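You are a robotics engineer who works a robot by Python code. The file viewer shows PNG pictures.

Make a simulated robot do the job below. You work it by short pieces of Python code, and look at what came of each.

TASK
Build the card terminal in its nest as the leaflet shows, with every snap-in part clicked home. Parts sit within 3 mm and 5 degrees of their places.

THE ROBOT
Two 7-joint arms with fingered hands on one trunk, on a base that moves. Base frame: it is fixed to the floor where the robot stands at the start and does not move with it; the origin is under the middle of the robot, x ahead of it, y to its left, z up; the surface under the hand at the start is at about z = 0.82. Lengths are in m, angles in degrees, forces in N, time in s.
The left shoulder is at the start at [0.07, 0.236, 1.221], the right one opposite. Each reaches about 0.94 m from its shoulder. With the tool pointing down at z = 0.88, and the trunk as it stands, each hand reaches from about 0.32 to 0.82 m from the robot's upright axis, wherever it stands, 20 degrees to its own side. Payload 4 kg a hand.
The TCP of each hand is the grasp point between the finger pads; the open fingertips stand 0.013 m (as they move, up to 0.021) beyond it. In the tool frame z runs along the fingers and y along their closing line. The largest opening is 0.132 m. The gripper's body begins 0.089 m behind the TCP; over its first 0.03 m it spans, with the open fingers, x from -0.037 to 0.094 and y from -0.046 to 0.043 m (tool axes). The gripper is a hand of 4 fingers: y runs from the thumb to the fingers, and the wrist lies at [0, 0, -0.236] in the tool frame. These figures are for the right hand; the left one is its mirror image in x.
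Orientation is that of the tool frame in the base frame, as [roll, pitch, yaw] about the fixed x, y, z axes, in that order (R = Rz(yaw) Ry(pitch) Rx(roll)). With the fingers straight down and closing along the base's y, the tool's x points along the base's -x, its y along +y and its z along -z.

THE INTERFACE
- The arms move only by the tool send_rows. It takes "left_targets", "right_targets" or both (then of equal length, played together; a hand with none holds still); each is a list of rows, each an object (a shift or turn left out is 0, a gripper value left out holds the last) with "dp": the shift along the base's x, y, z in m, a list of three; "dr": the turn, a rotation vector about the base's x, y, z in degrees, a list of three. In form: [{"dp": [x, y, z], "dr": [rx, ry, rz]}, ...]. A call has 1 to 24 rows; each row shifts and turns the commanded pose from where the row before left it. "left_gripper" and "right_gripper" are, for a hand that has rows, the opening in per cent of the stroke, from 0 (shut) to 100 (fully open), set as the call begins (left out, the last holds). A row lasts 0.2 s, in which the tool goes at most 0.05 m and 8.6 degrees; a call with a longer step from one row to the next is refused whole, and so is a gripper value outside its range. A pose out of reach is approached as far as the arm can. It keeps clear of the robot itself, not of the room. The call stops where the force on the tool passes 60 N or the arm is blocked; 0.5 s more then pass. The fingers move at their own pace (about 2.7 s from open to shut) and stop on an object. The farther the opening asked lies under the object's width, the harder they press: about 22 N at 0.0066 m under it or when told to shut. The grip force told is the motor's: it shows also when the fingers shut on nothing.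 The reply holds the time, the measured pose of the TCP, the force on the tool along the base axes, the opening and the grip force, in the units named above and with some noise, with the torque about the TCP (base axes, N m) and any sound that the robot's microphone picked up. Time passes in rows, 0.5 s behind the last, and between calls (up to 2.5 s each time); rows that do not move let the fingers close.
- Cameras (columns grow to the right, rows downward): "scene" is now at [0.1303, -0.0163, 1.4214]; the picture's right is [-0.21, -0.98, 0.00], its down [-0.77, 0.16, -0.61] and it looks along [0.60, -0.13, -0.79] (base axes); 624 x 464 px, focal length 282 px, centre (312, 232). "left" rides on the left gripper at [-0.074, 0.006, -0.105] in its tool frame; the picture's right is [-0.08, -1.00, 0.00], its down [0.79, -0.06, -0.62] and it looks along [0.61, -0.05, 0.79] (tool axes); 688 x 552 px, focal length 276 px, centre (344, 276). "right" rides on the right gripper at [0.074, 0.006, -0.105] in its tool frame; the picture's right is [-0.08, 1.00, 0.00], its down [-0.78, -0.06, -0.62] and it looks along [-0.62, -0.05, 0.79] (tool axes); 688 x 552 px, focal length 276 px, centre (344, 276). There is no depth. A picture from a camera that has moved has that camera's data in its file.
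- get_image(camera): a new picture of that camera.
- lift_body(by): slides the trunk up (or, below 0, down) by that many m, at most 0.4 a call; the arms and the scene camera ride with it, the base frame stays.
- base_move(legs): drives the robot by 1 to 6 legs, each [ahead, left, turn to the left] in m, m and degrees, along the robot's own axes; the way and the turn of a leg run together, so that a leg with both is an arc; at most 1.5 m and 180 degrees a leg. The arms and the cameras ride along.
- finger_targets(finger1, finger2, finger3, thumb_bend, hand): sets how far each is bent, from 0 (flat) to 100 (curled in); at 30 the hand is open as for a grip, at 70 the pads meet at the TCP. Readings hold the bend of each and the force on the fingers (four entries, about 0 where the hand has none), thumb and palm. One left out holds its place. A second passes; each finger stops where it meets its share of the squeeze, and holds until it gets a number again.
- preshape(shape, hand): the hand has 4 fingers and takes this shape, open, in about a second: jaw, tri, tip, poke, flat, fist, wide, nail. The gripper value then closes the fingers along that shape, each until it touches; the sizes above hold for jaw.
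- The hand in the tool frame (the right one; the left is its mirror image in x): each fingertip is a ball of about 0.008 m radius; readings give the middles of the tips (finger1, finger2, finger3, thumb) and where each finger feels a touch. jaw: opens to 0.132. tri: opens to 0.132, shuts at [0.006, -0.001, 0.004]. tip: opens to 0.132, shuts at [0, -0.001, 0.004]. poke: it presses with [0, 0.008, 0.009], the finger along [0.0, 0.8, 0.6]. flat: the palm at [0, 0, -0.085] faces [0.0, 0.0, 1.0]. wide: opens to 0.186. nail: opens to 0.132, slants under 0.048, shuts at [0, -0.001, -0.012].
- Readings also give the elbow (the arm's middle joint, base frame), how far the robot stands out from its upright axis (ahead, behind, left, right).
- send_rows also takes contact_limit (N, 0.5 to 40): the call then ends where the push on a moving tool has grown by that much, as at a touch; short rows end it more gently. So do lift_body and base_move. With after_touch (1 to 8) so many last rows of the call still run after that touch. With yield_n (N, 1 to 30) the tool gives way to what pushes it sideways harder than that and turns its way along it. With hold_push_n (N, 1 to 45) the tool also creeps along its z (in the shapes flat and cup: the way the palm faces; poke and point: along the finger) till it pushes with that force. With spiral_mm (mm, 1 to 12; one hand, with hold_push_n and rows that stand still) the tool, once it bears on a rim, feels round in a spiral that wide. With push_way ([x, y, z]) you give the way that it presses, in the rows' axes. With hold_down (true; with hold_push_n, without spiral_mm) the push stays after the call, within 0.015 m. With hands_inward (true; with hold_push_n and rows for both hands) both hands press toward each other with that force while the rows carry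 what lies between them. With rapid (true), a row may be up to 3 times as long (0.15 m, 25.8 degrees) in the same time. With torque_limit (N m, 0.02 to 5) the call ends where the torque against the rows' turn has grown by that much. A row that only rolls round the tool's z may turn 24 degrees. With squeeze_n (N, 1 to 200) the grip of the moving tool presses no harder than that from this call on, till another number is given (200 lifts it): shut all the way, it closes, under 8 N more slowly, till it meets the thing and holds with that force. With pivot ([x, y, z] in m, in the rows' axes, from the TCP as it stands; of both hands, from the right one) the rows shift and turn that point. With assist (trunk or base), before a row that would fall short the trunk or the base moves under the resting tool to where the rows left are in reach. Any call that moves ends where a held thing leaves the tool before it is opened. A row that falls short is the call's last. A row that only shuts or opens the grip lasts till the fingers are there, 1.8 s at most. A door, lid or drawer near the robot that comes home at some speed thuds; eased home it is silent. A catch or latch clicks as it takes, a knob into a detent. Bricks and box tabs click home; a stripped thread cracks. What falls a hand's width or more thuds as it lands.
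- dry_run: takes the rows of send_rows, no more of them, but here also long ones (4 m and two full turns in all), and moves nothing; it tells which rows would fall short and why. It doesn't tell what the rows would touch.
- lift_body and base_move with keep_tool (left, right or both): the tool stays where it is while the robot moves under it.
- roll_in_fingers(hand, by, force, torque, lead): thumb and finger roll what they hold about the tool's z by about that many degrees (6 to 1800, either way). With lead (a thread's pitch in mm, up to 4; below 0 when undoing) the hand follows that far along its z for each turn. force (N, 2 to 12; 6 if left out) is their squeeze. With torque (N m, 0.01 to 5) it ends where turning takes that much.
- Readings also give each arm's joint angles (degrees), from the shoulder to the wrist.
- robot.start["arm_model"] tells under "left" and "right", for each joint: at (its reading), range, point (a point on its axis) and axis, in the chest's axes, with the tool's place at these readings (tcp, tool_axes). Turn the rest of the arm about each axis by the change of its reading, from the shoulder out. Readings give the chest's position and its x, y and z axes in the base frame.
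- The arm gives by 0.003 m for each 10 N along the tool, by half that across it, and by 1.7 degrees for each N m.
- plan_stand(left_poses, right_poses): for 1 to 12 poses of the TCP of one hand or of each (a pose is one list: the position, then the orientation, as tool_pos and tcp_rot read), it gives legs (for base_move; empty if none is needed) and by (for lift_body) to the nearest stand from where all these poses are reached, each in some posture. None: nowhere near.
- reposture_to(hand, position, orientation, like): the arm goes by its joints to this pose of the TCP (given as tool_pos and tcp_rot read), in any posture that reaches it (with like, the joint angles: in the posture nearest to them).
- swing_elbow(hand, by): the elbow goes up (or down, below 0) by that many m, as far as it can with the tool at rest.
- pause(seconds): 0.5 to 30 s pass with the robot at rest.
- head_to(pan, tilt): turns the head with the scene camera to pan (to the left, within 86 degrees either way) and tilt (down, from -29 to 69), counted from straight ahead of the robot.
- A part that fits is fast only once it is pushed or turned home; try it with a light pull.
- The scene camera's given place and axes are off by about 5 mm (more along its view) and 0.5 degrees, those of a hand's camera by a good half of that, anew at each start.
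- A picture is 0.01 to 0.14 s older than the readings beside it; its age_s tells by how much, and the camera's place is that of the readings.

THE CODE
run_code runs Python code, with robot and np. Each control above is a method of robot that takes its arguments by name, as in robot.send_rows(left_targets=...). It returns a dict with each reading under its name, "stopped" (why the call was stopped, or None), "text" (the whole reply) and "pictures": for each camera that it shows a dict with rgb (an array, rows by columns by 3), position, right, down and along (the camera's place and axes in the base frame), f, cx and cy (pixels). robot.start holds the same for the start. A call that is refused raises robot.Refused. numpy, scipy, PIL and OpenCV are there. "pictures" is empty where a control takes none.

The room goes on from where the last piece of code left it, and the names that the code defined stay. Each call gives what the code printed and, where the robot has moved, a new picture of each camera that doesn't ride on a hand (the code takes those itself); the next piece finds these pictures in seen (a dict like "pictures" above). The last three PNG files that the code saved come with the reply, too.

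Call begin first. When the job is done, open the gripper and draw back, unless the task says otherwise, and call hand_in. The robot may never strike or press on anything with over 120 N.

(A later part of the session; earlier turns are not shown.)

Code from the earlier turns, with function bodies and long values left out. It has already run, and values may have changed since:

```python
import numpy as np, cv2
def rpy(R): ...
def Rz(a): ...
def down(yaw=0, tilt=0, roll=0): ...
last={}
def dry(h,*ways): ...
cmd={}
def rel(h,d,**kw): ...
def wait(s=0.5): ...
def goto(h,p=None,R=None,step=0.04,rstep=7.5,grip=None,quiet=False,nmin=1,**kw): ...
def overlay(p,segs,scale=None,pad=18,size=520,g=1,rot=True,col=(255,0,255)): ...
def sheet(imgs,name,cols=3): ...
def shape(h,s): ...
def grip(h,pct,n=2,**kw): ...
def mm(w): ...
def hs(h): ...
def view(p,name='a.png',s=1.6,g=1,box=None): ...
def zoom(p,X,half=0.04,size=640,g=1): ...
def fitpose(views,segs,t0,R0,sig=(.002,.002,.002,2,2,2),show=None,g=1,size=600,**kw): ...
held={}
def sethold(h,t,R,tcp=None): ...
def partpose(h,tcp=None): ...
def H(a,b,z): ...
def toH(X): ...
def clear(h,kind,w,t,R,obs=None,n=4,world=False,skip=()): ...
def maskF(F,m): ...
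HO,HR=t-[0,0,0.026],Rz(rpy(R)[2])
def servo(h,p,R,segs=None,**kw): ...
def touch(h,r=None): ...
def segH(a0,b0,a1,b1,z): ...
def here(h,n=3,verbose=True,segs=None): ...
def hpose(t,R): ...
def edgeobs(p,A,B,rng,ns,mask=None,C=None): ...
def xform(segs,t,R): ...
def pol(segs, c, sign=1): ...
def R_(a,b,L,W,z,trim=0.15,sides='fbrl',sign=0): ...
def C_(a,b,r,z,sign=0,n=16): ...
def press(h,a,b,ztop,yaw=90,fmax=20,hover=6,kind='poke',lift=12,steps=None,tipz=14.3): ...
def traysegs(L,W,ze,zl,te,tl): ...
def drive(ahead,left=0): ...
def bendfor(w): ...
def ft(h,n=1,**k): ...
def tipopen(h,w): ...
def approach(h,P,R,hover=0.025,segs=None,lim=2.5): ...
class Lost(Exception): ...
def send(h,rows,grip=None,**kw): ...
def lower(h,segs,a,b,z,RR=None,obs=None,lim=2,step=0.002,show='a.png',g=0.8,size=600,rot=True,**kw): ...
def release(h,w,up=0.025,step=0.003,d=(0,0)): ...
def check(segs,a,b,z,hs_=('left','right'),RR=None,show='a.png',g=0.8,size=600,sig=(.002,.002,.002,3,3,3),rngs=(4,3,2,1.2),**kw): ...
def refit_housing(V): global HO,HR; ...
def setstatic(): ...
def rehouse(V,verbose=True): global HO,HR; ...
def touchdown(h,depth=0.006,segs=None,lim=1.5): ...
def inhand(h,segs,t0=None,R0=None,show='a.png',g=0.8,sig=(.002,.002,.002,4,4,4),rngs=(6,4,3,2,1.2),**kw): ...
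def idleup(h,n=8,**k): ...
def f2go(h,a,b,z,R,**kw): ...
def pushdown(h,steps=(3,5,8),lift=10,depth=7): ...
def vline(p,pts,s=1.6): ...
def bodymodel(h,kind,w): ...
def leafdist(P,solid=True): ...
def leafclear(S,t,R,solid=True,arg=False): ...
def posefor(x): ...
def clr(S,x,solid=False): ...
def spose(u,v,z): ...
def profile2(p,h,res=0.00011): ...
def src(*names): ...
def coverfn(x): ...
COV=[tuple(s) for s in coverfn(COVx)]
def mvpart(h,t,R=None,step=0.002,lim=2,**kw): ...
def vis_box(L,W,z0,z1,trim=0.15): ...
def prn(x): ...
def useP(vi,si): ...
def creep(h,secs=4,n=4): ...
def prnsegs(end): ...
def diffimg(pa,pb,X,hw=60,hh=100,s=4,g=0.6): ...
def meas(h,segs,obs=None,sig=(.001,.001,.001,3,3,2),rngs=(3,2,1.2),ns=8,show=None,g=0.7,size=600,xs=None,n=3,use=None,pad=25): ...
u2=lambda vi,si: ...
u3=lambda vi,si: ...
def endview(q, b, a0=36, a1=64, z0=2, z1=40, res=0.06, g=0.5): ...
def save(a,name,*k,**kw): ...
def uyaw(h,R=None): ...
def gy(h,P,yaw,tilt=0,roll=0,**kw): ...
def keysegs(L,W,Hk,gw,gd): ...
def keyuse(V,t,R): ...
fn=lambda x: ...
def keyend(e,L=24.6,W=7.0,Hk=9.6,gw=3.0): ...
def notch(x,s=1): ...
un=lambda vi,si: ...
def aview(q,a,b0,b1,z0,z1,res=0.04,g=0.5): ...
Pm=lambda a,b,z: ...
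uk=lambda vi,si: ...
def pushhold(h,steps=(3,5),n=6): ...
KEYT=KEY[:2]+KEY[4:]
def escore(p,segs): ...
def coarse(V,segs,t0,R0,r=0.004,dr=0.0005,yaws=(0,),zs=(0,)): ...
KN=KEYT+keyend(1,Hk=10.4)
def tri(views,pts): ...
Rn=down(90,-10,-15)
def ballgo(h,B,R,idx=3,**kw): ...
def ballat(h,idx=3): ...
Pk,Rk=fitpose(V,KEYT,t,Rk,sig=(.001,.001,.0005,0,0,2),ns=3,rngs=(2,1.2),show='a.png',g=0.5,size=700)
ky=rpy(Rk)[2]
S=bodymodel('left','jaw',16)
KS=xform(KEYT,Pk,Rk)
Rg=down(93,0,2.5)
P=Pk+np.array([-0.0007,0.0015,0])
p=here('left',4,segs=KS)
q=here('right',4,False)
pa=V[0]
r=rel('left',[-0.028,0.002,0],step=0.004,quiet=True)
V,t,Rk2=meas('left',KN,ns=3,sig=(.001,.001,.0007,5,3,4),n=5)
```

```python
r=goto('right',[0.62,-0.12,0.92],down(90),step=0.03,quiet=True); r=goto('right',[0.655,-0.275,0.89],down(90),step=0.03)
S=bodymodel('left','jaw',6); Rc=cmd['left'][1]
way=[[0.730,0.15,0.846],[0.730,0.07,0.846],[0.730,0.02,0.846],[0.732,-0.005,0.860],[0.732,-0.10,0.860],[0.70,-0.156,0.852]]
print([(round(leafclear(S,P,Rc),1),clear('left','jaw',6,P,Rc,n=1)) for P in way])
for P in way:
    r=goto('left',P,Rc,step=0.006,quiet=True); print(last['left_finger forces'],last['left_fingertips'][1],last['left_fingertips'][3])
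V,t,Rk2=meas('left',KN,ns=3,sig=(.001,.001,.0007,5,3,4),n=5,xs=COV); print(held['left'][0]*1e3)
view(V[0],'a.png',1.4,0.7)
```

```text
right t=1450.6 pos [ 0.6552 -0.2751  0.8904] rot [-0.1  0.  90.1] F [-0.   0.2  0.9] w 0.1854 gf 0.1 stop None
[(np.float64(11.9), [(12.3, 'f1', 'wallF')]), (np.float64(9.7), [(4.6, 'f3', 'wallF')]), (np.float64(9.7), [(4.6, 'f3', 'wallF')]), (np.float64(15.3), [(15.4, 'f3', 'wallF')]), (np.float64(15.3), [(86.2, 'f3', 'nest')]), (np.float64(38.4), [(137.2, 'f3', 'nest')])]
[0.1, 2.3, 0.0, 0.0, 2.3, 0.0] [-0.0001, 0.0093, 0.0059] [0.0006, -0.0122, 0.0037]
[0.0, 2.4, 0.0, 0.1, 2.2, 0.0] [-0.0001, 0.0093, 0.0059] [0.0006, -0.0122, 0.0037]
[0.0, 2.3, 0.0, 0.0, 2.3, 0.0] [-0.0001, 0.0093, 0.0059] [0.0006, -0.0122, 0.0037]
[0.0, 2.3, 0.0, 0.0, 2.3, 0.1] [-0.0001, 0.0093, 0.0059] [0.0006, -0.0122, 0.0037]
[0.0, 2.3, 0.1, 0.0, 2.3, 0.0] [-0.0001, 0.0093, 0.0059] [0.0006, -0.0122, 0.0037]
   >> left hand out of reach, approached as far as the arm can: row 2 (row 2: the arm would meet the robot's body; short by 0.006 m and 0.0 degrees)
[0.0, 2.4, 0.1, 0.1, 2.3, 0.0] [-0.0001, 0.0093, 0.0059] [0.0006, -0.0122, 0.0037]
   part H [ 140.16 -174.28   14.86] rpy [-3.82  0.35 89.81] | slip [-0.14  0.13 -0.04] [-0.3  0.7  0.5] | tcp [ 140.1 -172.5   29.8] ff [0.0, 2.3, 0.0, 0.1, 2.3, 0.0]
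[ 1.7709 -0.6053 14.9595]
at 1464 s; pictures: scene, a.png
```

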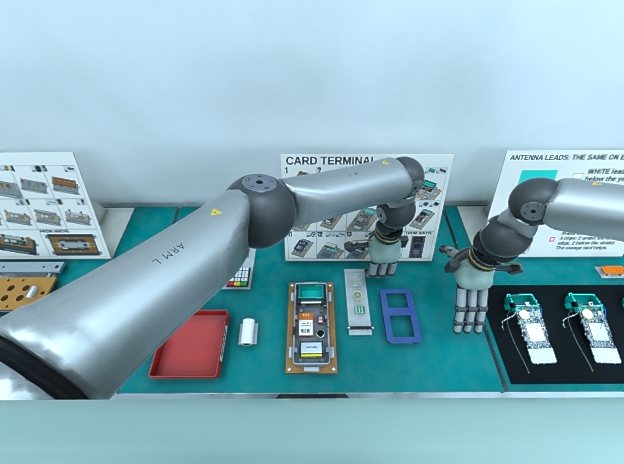

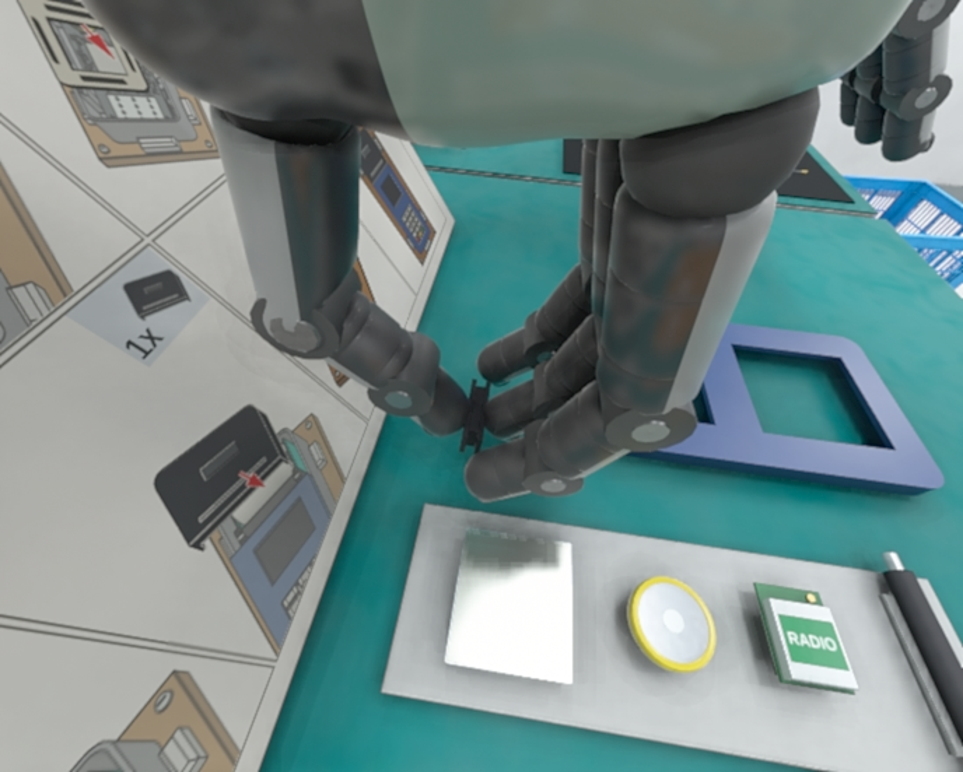

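```python
r=goto('right',[0.62,-0.36,0.92],down(90),step=0.03)
r=dry('left',([0.70,-0.156,0.852],Rc),([0.672,-0.150,0.848],Rc))
```

```text
right t=1465.6 pos [ 0.6184 -0.3592  0.9197] rot [-0.1  0.  90.1] F [ 0.7  0.4 -0.2] w 0.1854 gf 0.1 stop None
left hand would fall short: row 1, 2 (row 1: the arm would meet the robot's body; short by 0.059 m and 0.0 degrees; no clear posture reaches the last pose from here; it does with the base -0.071 m ahead and -0.071 to the left; it does with the tool turned by [-12.0, -9.0, 0.0] degrees about the base axes; with assist the robot looks for a place from which the rows are in reach)
left fingertips at the last pose, as now bent (base frame): [[0.623, -0.263, 0.844], [0.616, -0.286, 0.842], [0.616, -0.309, 0.843], [0.637, -0.289, 0.844]]
at 1466 s; pictures: scene
```

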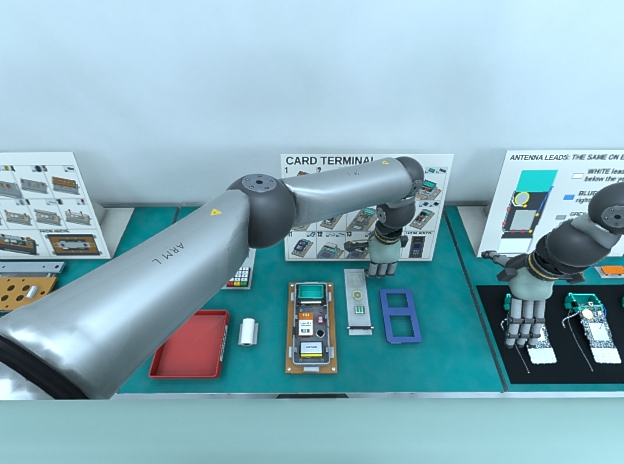

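```python
drive(-0.075,-0.07); hs('left')
V,t,Rk2=meas('left',KN,ns=3,sig=(.001,.001,.0007,5,3,4),n=5,xs=COV); print(held['left'][0]*1e3, cmd['left'][0])
view(V[0],'a.png',1.4,0.7)
```

```text
chest [ 0.1769 -0.0059  1.342 ] [0.1724, -0.0348, -12.0] None
    left jaw w 0.0023 gf 2.9 ff [0.1, 2.3, 0.0, 0.0, 2.3, 0.0] tips [[-23.1, 5.8, 4.7], [-0.1, 9.3, 5.9], [22.8, 6.5, 4.8], [0.6, -12.2, 3.7]]
   part H [  65.06 -244.61   15.07] rpy [-3.64  0.22 89.86] | slip [-0.06  0.12  0.15] [ 0.1  0.2 -0.1] | tcp [  65.  -243.    29.9] ff [0.1, 2.3, 0.0, 0.1, 2.2, 0.0]
[ 1.6476 -0.5483 14.8158] [ 0.6534 -0.1738  0.8592]
at 1468 s; pictures: scene, a.png
```

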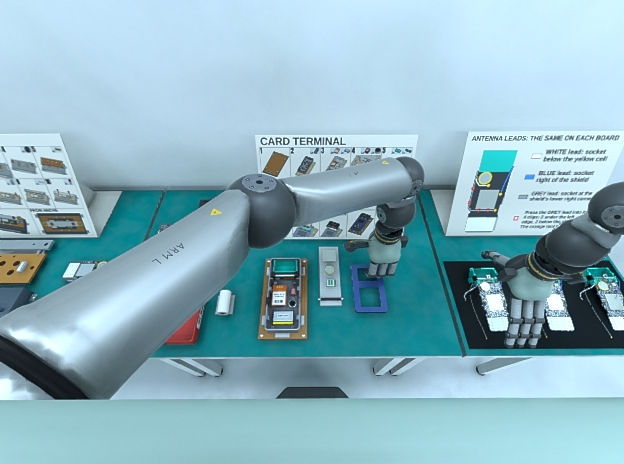

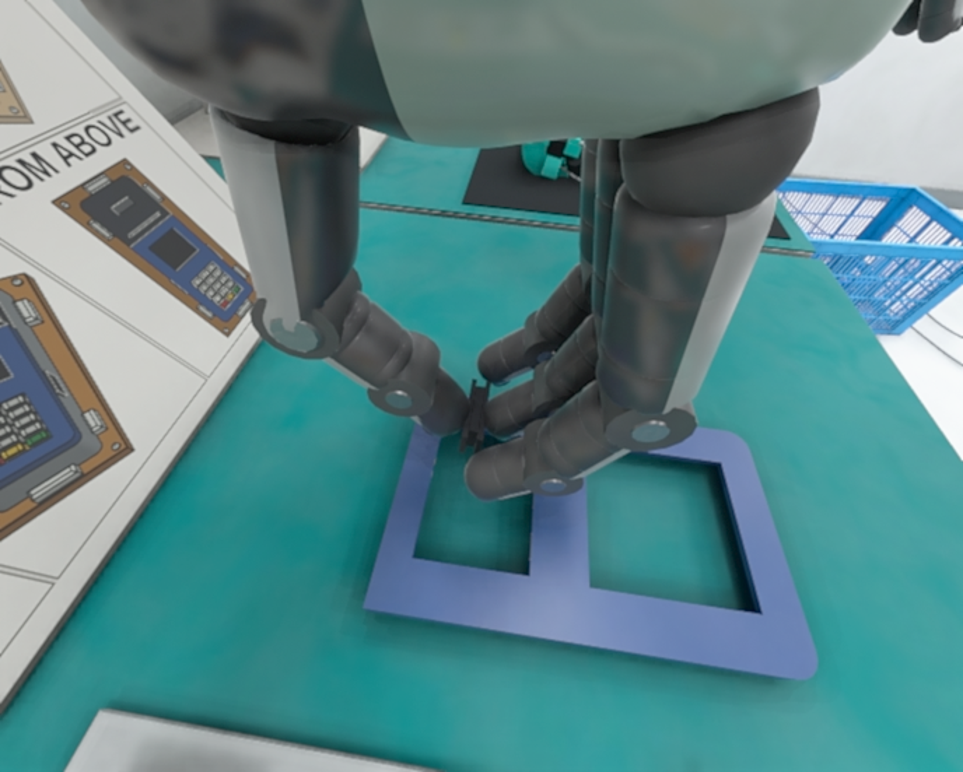

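```python
for z,stp in ((0.838,0.004),(0.8335,0.001),(0.832,0.0007)):
    r=mvpart('left',[0.6728,-0.156,z],None,step=stp,lim=2)
    V,t,Rk2=meas('left',KN,ns=3,sig=(.0005,.0005,.0003,2,2,2),n=4,xs=COV); print(t)
r=mvpart('left',[0.6728,-0.156,0.8295],None,step=0.0005,lim=1.2)
V,t,Rk2=meas('left',KN,ns=3,sig=(.0005,.0005,.0003,2,2,2),n=4,xs=COV); print(t); touch('left',wait(0.5))
save(zoom(V[0],[0.6728,-0.156,0.835],0.035,800,0.5),'a.png')
```

```text
part H [  85.03 -223.83    8.66] rpy [-4.53  0.25 89.9 ] | slip [0.19 0.01 0.05] [-0.  -0.9  0.1] | tcp [  84.8 -222.2   23.4] ff [0.0, 2.3, 0.1, 0.1, 2.3, 0.0]
[ 0.6735 -0.1547  0.838 ]
   part H [  84.69 -225.89    4.43] rpy [-4.27  0.63 90.2 ] | slip [-0.03 -0.03  0.05] [-0.3  0.2  0.3] | tcp [  84.5 -224.2   19.2] ff [0.0, 2.3, 0.0, 0.1, 2.3, 0.0]
[ 0.6731 -0.1567  0.8337]
   part H [  83.9  -224.81    2.56] rpy [-4.    1.02 90.38] | slip [ 0.   -0.09  0.06] [-0.4  0.3  0.2] | tcp [  83.7 -223.    17.2] ff [0.0, 2.3, 0.0, 0.0, 2.4, 0.1]
[ 0.6723 -0.1556  0.8319]
   part H [  84.79 -225.26   -0.03] rpy [-2.96  0.65 90.66] | slip [-0.16  0.01  0.  ] [0.4 1.1 0.3] | tcp [  84.8 -223.5   14.6] ff [0.0, 2.3, 0.1, 0.0, 2.4, 0.1]
[ 0.6732 -0.1561  0.8293]
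    ['left_mean force: [0.39, -0.2, 0.24]', 'left_touch: [-, [0.0005, 0.0038, 0.0049], -, [0.0002, -0.0032, 0.0043]]']
at 1476 s; pictures: scene, a.png
```

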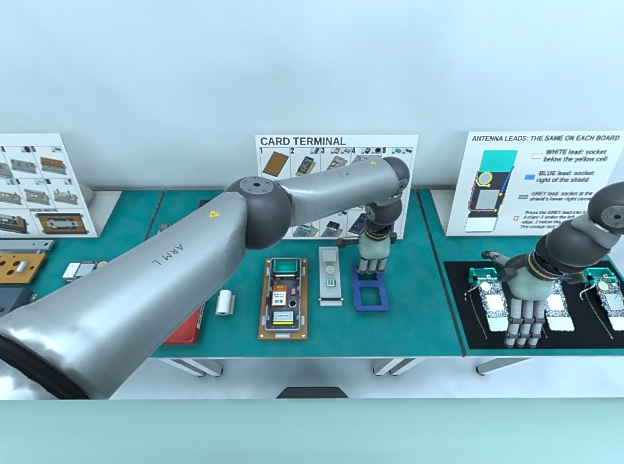

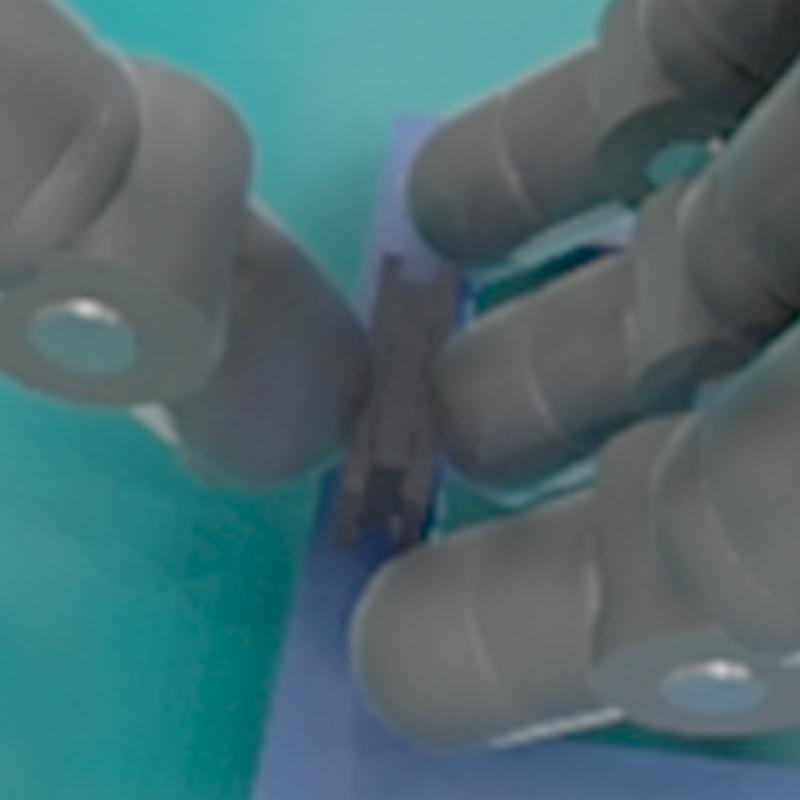

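```python
r=rel('left',[0,0,-0.002],step=0.0005,contact_limit=1.2,quiet=True); touch('left',r)
p=here('left',3,segs=COV); touch('left',wait(0.5))
r=grip('left',mm(15),4); hs('left')
r=rel('left',[0,0,0.02],step=0.003,contact_limit=3,quiet=True)
p=here('left',5,segs=COV)
t,Rk=coarse([p],KEYT,[0.6728,-0.156,0.8305],Rz(90),yaws=(-3,0,3),r=0.003)
Pk,Rk=fitpose([p],KEYT,t,Rk,sig=(.001,.001,0,0,0,2),ns=3,rngs=(2,1.2),show='a.png',g=0.5,size=700)
```

```text
>> stopped in row 3 (left hand): the force on the tool changed by as much as was asked; the commanded pose now lies on the row's line, as far along as the tool got
    ['left_touch: [-, [0.0009, 0.0032, 0.0041], -, [-0.0002, -0.0047, 0.0046]]']
left loc: pts 17/30 edges 6 corr [-0.2  0.1 -0.1] sd [0.15 0.1  0.13] tcp [ 0.673  -0.1547  0.8437] [ 2.4  -0.   93.19]
    ['left_mean force: [0.33, 0.63, 1.5]', 'left_touch: [-, [-0.0002, 0.0025, 0.0051], -, [0.0006, -0.0037, 0.0041]]']
    left jaw w 0.0147 gf 0.0 ff [0.8, 0.1, 0.0, 0.0, 0.0, 0.0] tips [[-23.1, 16.0, 4.7], [0.3, 15.2, 5.3], [22.8, 14.3, 5.2], [0.2, -16.3, 3.4]]
left loc: pts 45/62 edges 42 corr [-0.4 -0.2  0. ] sd [0.09 0.07 0.06] tcp [ 0.6731 -0.1546  0.864 ] [ 2.5   0.08 93.21]
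pose [ 0.6724 -0.1569  0.8305] [ 0.    0.   90.99] moved [0.14 0.1  0.  ] [0.   0.   0.99]
at 1483 s; pictures: scene, a.png
```

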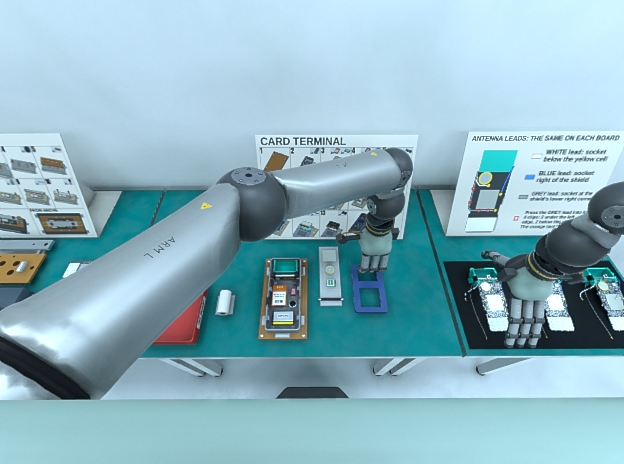

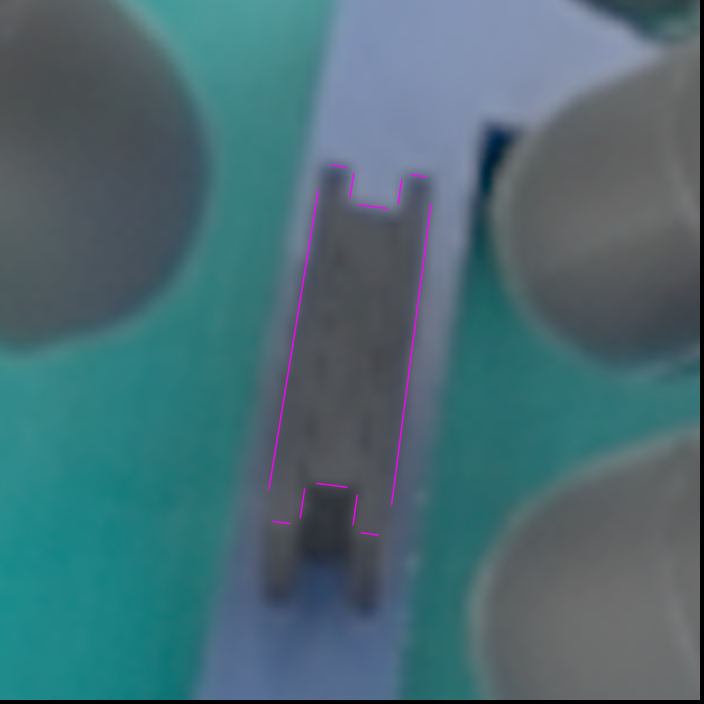

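```python
pL=p
r=goto('left',[0.673,-0.14,0.90],down(90),step=0.02,quiet=True); r=goto('left',H(-55,85,62),down(90),step=0.03)
shape('left','wide')
r=goto('right',[0.66,-0.18,0.885],down(90),step=0.03); tipopen('right',17); hs('right')
Rg=down(91,0,3)
p=servo('right',[Pk[0],Pk[1],0.864],Rg,segs=COV,step=0.01)
t,Rk=coarse([p,pL],KEYT,Pk,Rk,r=0.0015,zs=(-0.0015,-0.001,-0.0005,0))
Pk,Rk=fitpose([p,pL],KEYT,t,Rk,sig=(.001,.001,.001,0,0,2),ns=3,rngs=(2,1.2),show='a.png',g=0.5,size=700)
```

```text
left t=1487.0 pos [0.5338 0.1544 0.891 ] rot [-0.1  0.  90. ] F [ 0.3  0.1 -0.6] w 0.0147 gf 0.0 stop None
right t=1491.2 pos [ 0.6603 -0.1811  0.8847] rot [-0.1  0.2 89.9] F [0.1 0.7 0.2] w 0.1854 gf 0.0 stop None
    right tip w 0.0176 gf 0.1 ff [0.0, 0.0, 0.1, 0.0, 0.1, 0.1] tips [[22.4, 102.3, -12.3], [-0.2, 16.5, 4.6], [-22.9, 101.5, -11.9], [-0.1, -17.6, 4.7]]
right loc: pts 28/40 edges 78 corr [-0.1 -0.4  1.1] sd [0.07 0.07 0.07] tcp [ 0.6726 -0.158   0.8637] [ 2.92 -0.   90.81]
pose [ 0.6724 -0.1564  0.8313] [ 0.   0.  90.9] moved [ 0.   -0.01  0.81] [ 0.    0.   -0.09]
at 1500 s; pictures: scene, a.png
```

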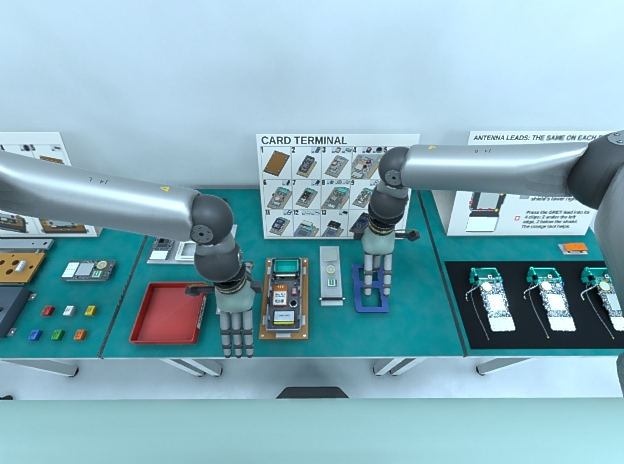

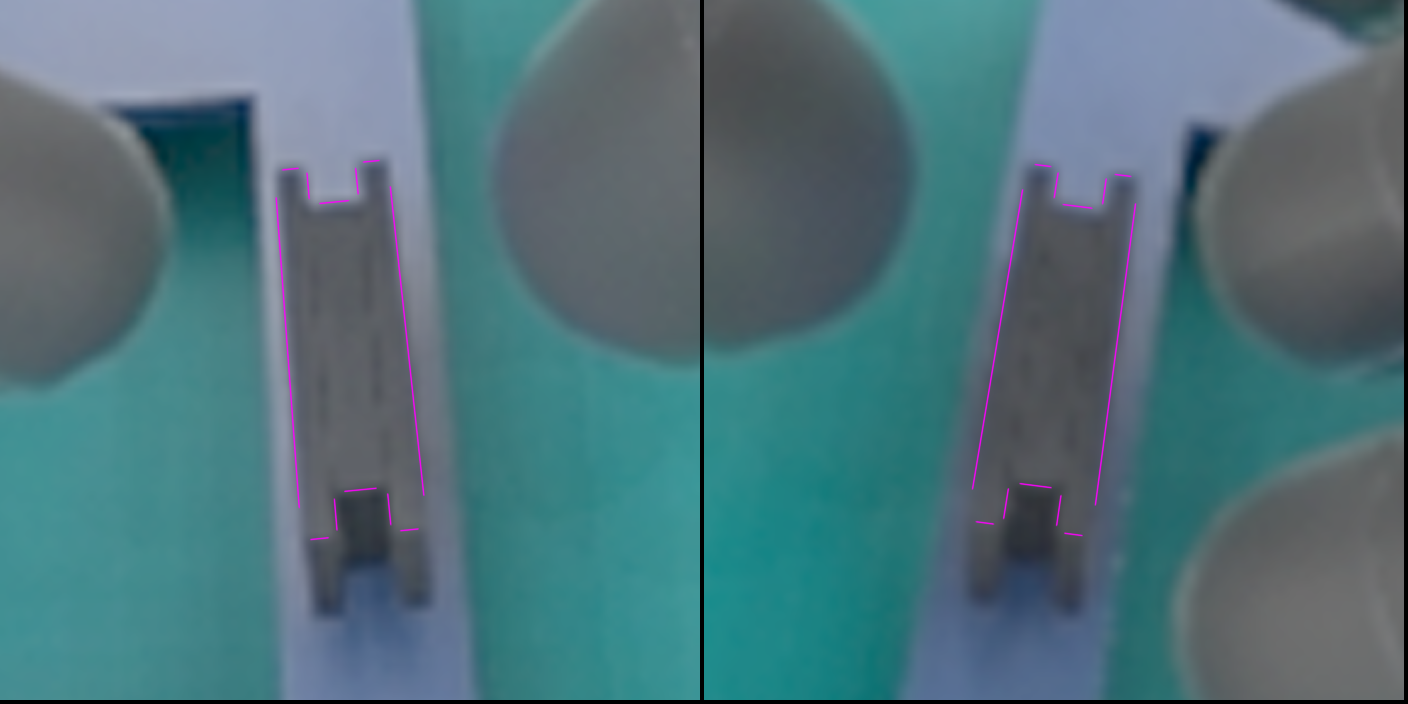

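```python
KEY=keysegs(24.6,7.0,11.0,3.0,2.7); KEYT=KEY[:2]+KEY[4:]; Pk[2]-=0.0006; KS=xform(KEYT,Pk,Rk)+COV
Rg=down(90.9,0,2.5); P=np.array([Pk[0],Pk[1],0.8439])
r=goto('right',P+[0,0,0.005],Rg,step=0.003,contact_limit=1.5,quiet=True); p=here('right',3,segs=KS)
for i in range(3):
    if not r['ok']: break
    r=goto('right',P,Rg,step=0.001,contact_limit=1.5,quiet=True); p=here('right',3,segs=KS)
    e=(p['true'][0]-P)*1e3
    if np.abs(e).max()<0.45: break
if r['ok']:
    sethold('right',Pk,Rk)
    r=grip('right',0,5,squeeze_n=3.5); hs('right'); touch('right',r)
    r=rel('right',[0,0,0.003],step=0.001,quiet=True); r=wait(1); hs('right'); touch('right',r)
    KN=KEYT+keyend(-1,Hk=11)
    V,t,Rk2=meas('right',KN,ns=3,sig=(.001,.0005,.0003,4,3,3),n=5,xs=COV,show='a.png',g=0.5,size=800); print(held['right'][0]*1e3)
```

```text
right loc: pts 17/27 edges 86 corr [ 0.5 -0.1  0.8] sd [0.05 0.07 0.08] tcp [ 0.6722 -0.1555  0.8492] [ 2.99  0.17 90.72]
right loc: pts 17/28 edges 83 corr [0.  0.4 0.1] sd [0.05 0.08 0.1 ] tcp [ 0.6722 -0.1569  0.8435] [ 2.06 -0.48 91.24]
right loc: pts 20/33 edges 84 corr [0.1 0.3 0.2] sd [0.05 0.08 0.1 ] tcp [ 0.6718 -0.1564  0.8438] [ 2.67  0.1  90.74]
right loc: pts 14/25 edges 85 corr [ 0.3  1.  -0.2] sd [0.05 0.07 0.1 ] tcp [ 0.6728 -0.1562  0.8439] [ 2.59  0.09 90.73]
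    right tip w 0.0018 gf 3.5 ff [0.0, 3.9, 0.0, 0.0, 4.1, 0.0] tips [[23.1, 91.2, -4.4], [0.3, 10.1, 4.8], [-22.6, 92.1, -4.1], [-0.9, -9.7, 3.7]]
    ['right_mean force: [0.12, -0.14, 0.3]', 'right_touch: [-, [-0.0005, 0.0042, 0.0051], -, [-0.0004, -0.0029, 0.0046]]']
    right tip w 0.0018 gf 3.5 ff [0.0, 4.0, 0.1, 0.0, 4.0, 0.0] tips [[23.1, 91.2, -4.4], [0.1, 10.1, 5.7], [-22.6, 92.1, -4.1], [-0.9, -9.7, 3.7]]
    ['right_mean force: [0.07, 0.08, 0.07]', 'right_touch: [-, [0.0005, 0.0034, 0.0051], -, [0.0001, -0.0029, 0.0052]]']
   part H [  83.62 -225.89    4.91] rpy [-3.16 -0.49 90.79] | slip [-0.29 -0.05  0.1 ] [ 0.5 -3.2 -0.2] | tcp [  84.3 -225.7   18. ] ff [0.1, 4.0, 0.1, 0.0, 4.1, 0.0]
[ 0.1894  0.0901 13.1248]
at 1510 s; pictures: scene, a.png
```

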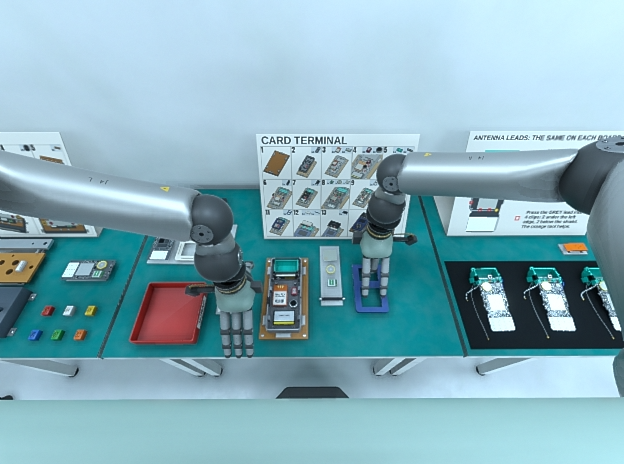

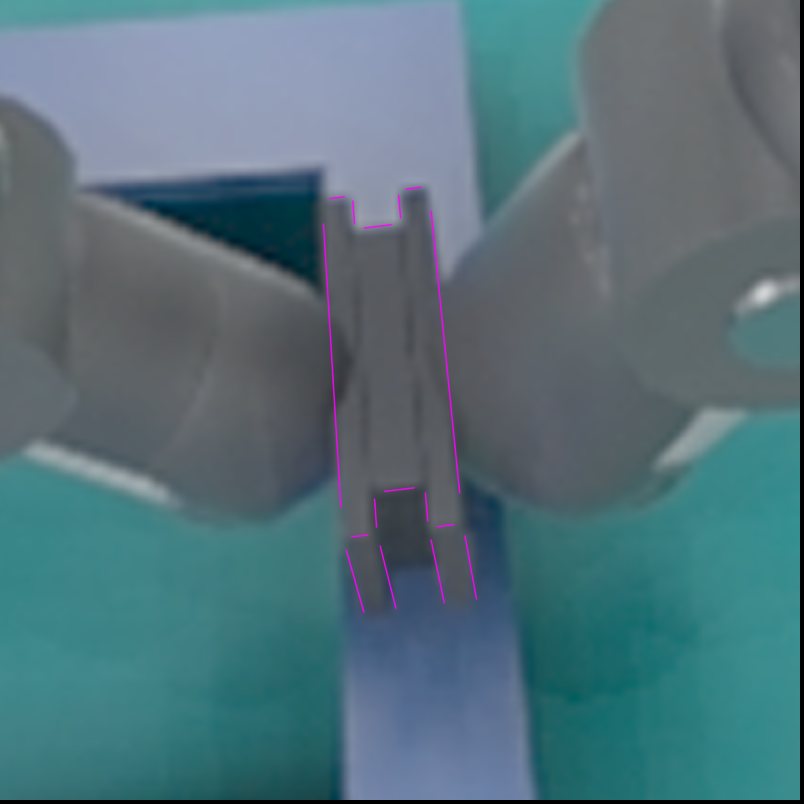

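```python
r=rel('right',[0,0,0.028],step=0.005,quiet=True)
r=gy('right',[0.62,-0.13,0.875],180,0,5.5,step=0.008,rstep=5); hs('right')
t,Rk2=partpose('right'); sethold('right',t,Rk2@Rz(180)); KN=KEYT+keyend(1,Hk=11)
r=mvpart('right',H(-24.9,-42,33),HR,step=0.008,lim=None); hs('right')
V=[here('right',5),here('left',5)]; rehouse(V)
KO=[(Pm(-12.3,3.5,1),Pm(-12.3,3.5,9.5)),(Pm(-12,3.5,0),Pm(-9.5,3.5,0))]
KA=KN+KO; uk=lambda vi,si: (si<len(KN)) if vi==0 else si>=len(KN)
V,t,Rk2=meas('right',KA,'left',ns=3,sig=(.0007,.0007,.0005,2,1.5,2),n=5,use=uk)
NR=[(H(a,-39.4,16.5),H(a,-39.4,24.5)) for a in (-35.1,-14.7)]
sheet([overlay(V[0],xform(KN,t,Rk2),g=0.45,size=900,pad=25),overlay(V[1],xform(KO,t,Rk2)+NR,g=0.5,size=900,pad=15)],'a.png')
```

```text
right t=1516.0 pos [ 0.6188 -0.1311  0.875 ] rot [   5.3   -0.2 -179.8] F [ 0.3 -0.5 -0.5] w 0.0017 gf 3.5 stop None
    right tip w 0.0017 gf 3.5 ff [0.0, 4.0, 0.1, 0.0, 4.0, 0.0] tips [[23.1, 91.2, -4.4], [0.1, 10.1, 5.7], [-22.6, 92.1, -4.1], [-0.9, -9.7, 3.7]]
    right tip w 0.0017 gf 3.8 ff [0.0, 3.9, 0.0, 0.0, 3.9, 0.0] tips [[23.1, 91.2, -4.4], [-0.3, 10.6, 4.9], [-23.5, 89.7, -3.1], [-0.1, -11.1, 4.0]]
right loc: pts 9/13 edges 50 corr [ 0.4 -0.1  0.2] sd [0.07 0.07 0.12] tcp [0.5625 0.0275 0.8749] [   5.18    0.09 -179.91]
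left loc: pts 58/64 edges 101 corr [-0.4 -0.5  0.4] sd [0.12 0.13 0.15] tcp [0.5336 0.1551 0.8906] [-0.15  0.09 89.99]
pose [0.5891 0.0695 0.8293] [0.   0.   0.24] moved [0.33 0.18 0.  ] [0.   0.   0.33]
   part H [-27.25 -42.9   32.03] rpy [-0.95  0.22  0.13] | slip [-0.6  -0.02 -0.85] [-1.5 -0.3  0.3] | tcp [-26.9 -41.6  45.9] ff [0.0, 3.9, 0.1, 0.0, 3.8, 0.1]
at 1524 s; pictures: scene, a.png
```

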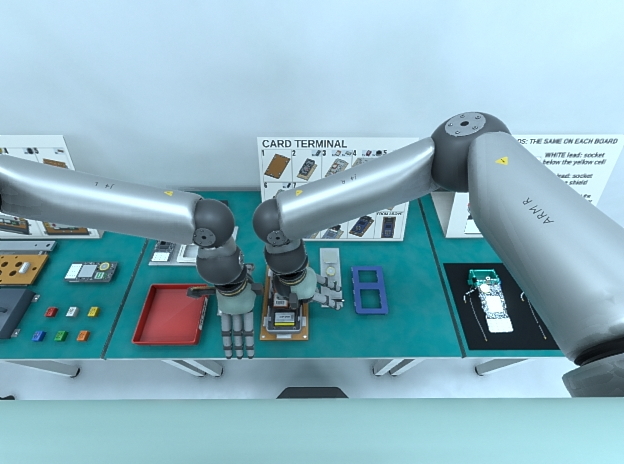

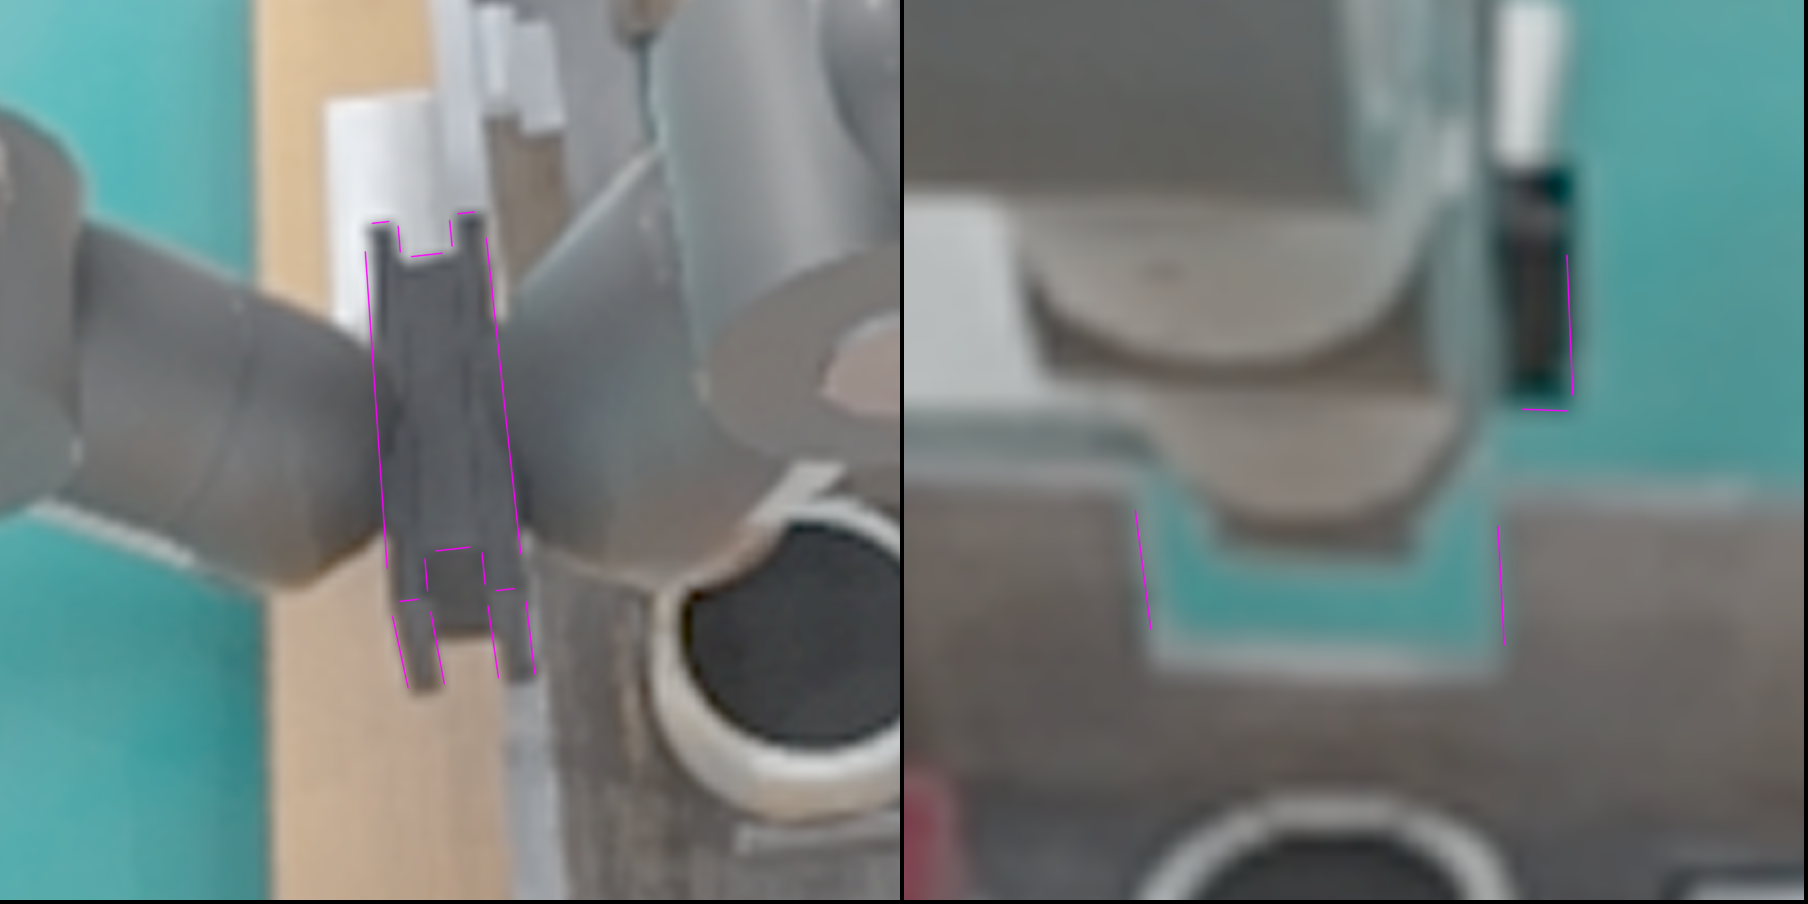

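```python
for i in range(7):
    r=mvpart('right',H(-24.9,-40.65,27.3),HR if i<2 else None,step=0.002 if i==0 else 0.0007,lim=1.5)
    V,t,Rk2=meas('right',KA,'left',ns=3,sig=(.0005,.0005,.0004,1,1.5,1),n=5,use=uk)
    e=toH(t)-[-24.9,-40.65,27.3]
    if not r['ok'] or (i>0 and np.abs(e[:2]).max()<0.25): break
im=[overlay(V[0],xform(KN,t,Rk2),g=0.45,size=620,pad=25)]
if r['ok'] and np.abs(e[:2]).max()<0.3:
    r=mvpart('right',H(-24.9,-40.65,23.5),None,step=0.0005,lim=1.3)
    V,t,Rk2=meas('right',KA,'left',ns=3,sig=(.0005,.0005,.0005,2,4,2),n=5,use=uk); touch('right',wait(0.5))
sheet(im+[overlay(V[0],xform(KN,t,Rk2),g=0.45,size=620,pad=25),zoom(V[1],H(-25,-40,24),0.025,620,0.5)],'a.png')
```

```text
part H [-25.08 -41.27  28.48] rpy [-0.55 -0.6   0.22] | slip [0.31 0.09 0.44] [ 0.  -0.1 -0. ] | tcp [-25.2 -40.2  42. ] ff [0.1, 3.9, 0.1, 0.0, 3.9, 0.1]
   part H [-25.23 -40.26  27.37] rpy [ 0.24  0.   -0.23] | slip [ 0.02 -0.01  0.02] [ 0.2 -0.1  0. ] | tcp [-25.2 -39.3  40.9] ff [0.0, 3.9, 0.0, 0.0, 3.9, 0.0]
   part H [-24.17 -40.45  26.75] rpy [ 0.24  0.11 -0.31] | slip [-0.12  0.02 -0.14] [ 0.   0.1 -0.1] | tcp [-24.  -39.5  40.4] ff [0.1, 3.9, 0.0, 0.0, 3.9, 0.0]
   part H [-25.25 -40.65  27.29] rpy [ 0.33  0.1  -0.46] | slip [0.   0.04 0.  ] [ 0.1 -0.  -0.1] | tcp [-25.1 -39.7  40.9] ff [0.0, 3.9, 0.0, 0.1, 3.9, 0.0]
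   part H [-25.3  -40.61  27.25] rpy [ 0.39  0.14 -0.47] | slip [-0.02  0.01 -0.01] [ 0.1  0.  -0. ] | tcp [-25.1 -39.7  40.9] ff [0.0, 4.0, 0.0, 0.1, 3.9, 0.1]
   part H [-24.24 -40.67  27.5 ] rpy [ 0.48  0.05 -0.51] | slip [-0.04  0.01 -0.06] [ 0.1 -0.1 -0. ] | tcp [-24.  -39.8  41.2] ff [0.1, 3.9, 0.0, 0.0, 3.9, 0.0]
   part H [-25.35 -40.72  26.74] rpy [ 0.49  0.08 -0.54] | slip [0.01 0.01 0.01] [ 0.  0. -0.] | tcp [-25.1 -39.8  40.4] ff [0.0, 4.0, 0.0, 0.0, 3.9, 0.0]
at 1535 s; pictures: scene, a.png
```

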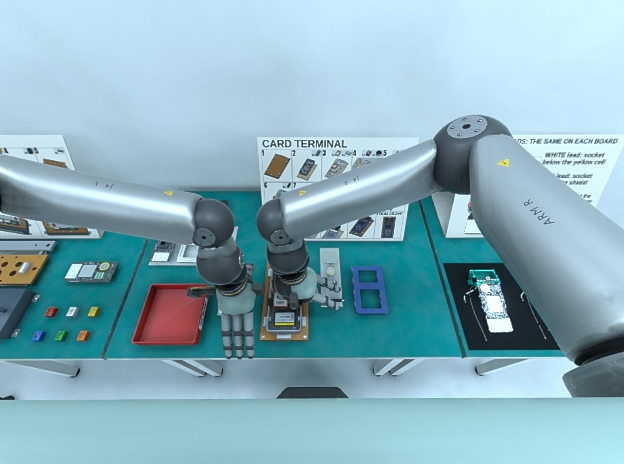

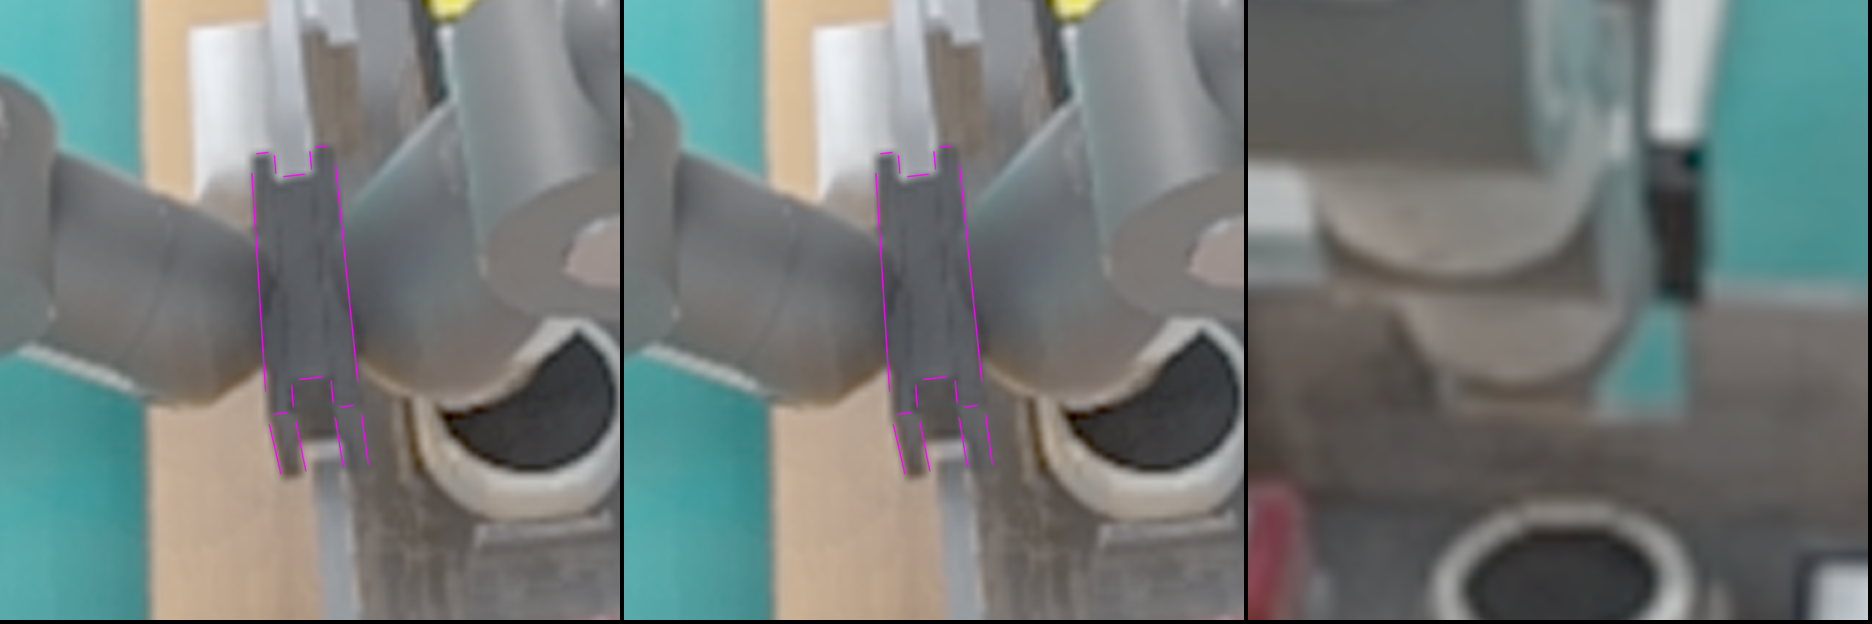

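```python
r=mvpart('right',H(-25.1,-40.65,23.5),None,step=0.0005,lim=1.3)
V,t,Rk2=meas('right',KA,'left',ns=3,sig=(.0005,.0005,.0005,2,4,2),n=5,use=uk); touch('right',wait(0.5))
sheet([overlay(V[0],xform(KN,t,Rk2),g=0.45,size=800,pad=25),zoom(V[1],H(-25,-40,24),0.025,800,0.5)],'a.png')
```

```text
part H [-25.26 -40.89  23.74] rpy [ 0.14  0.2  -0.52] | slip [ 0.05 -0.04  0.11] [-0.4  0.1  0. ] | tcp [-25.1 -39.9  37.3] ff [0.0, 3.9, 0.0, 0.0, 4.0, 0.0]
    ['right_mean force: [-0.12, -0.24, 0.17]', 'right_touch: [-, [0.0003, 0.0047, 0.0054], -, [0.0005, -0.0031, 0.005]]']
at 1538 s; pictures: scene, a.png
```

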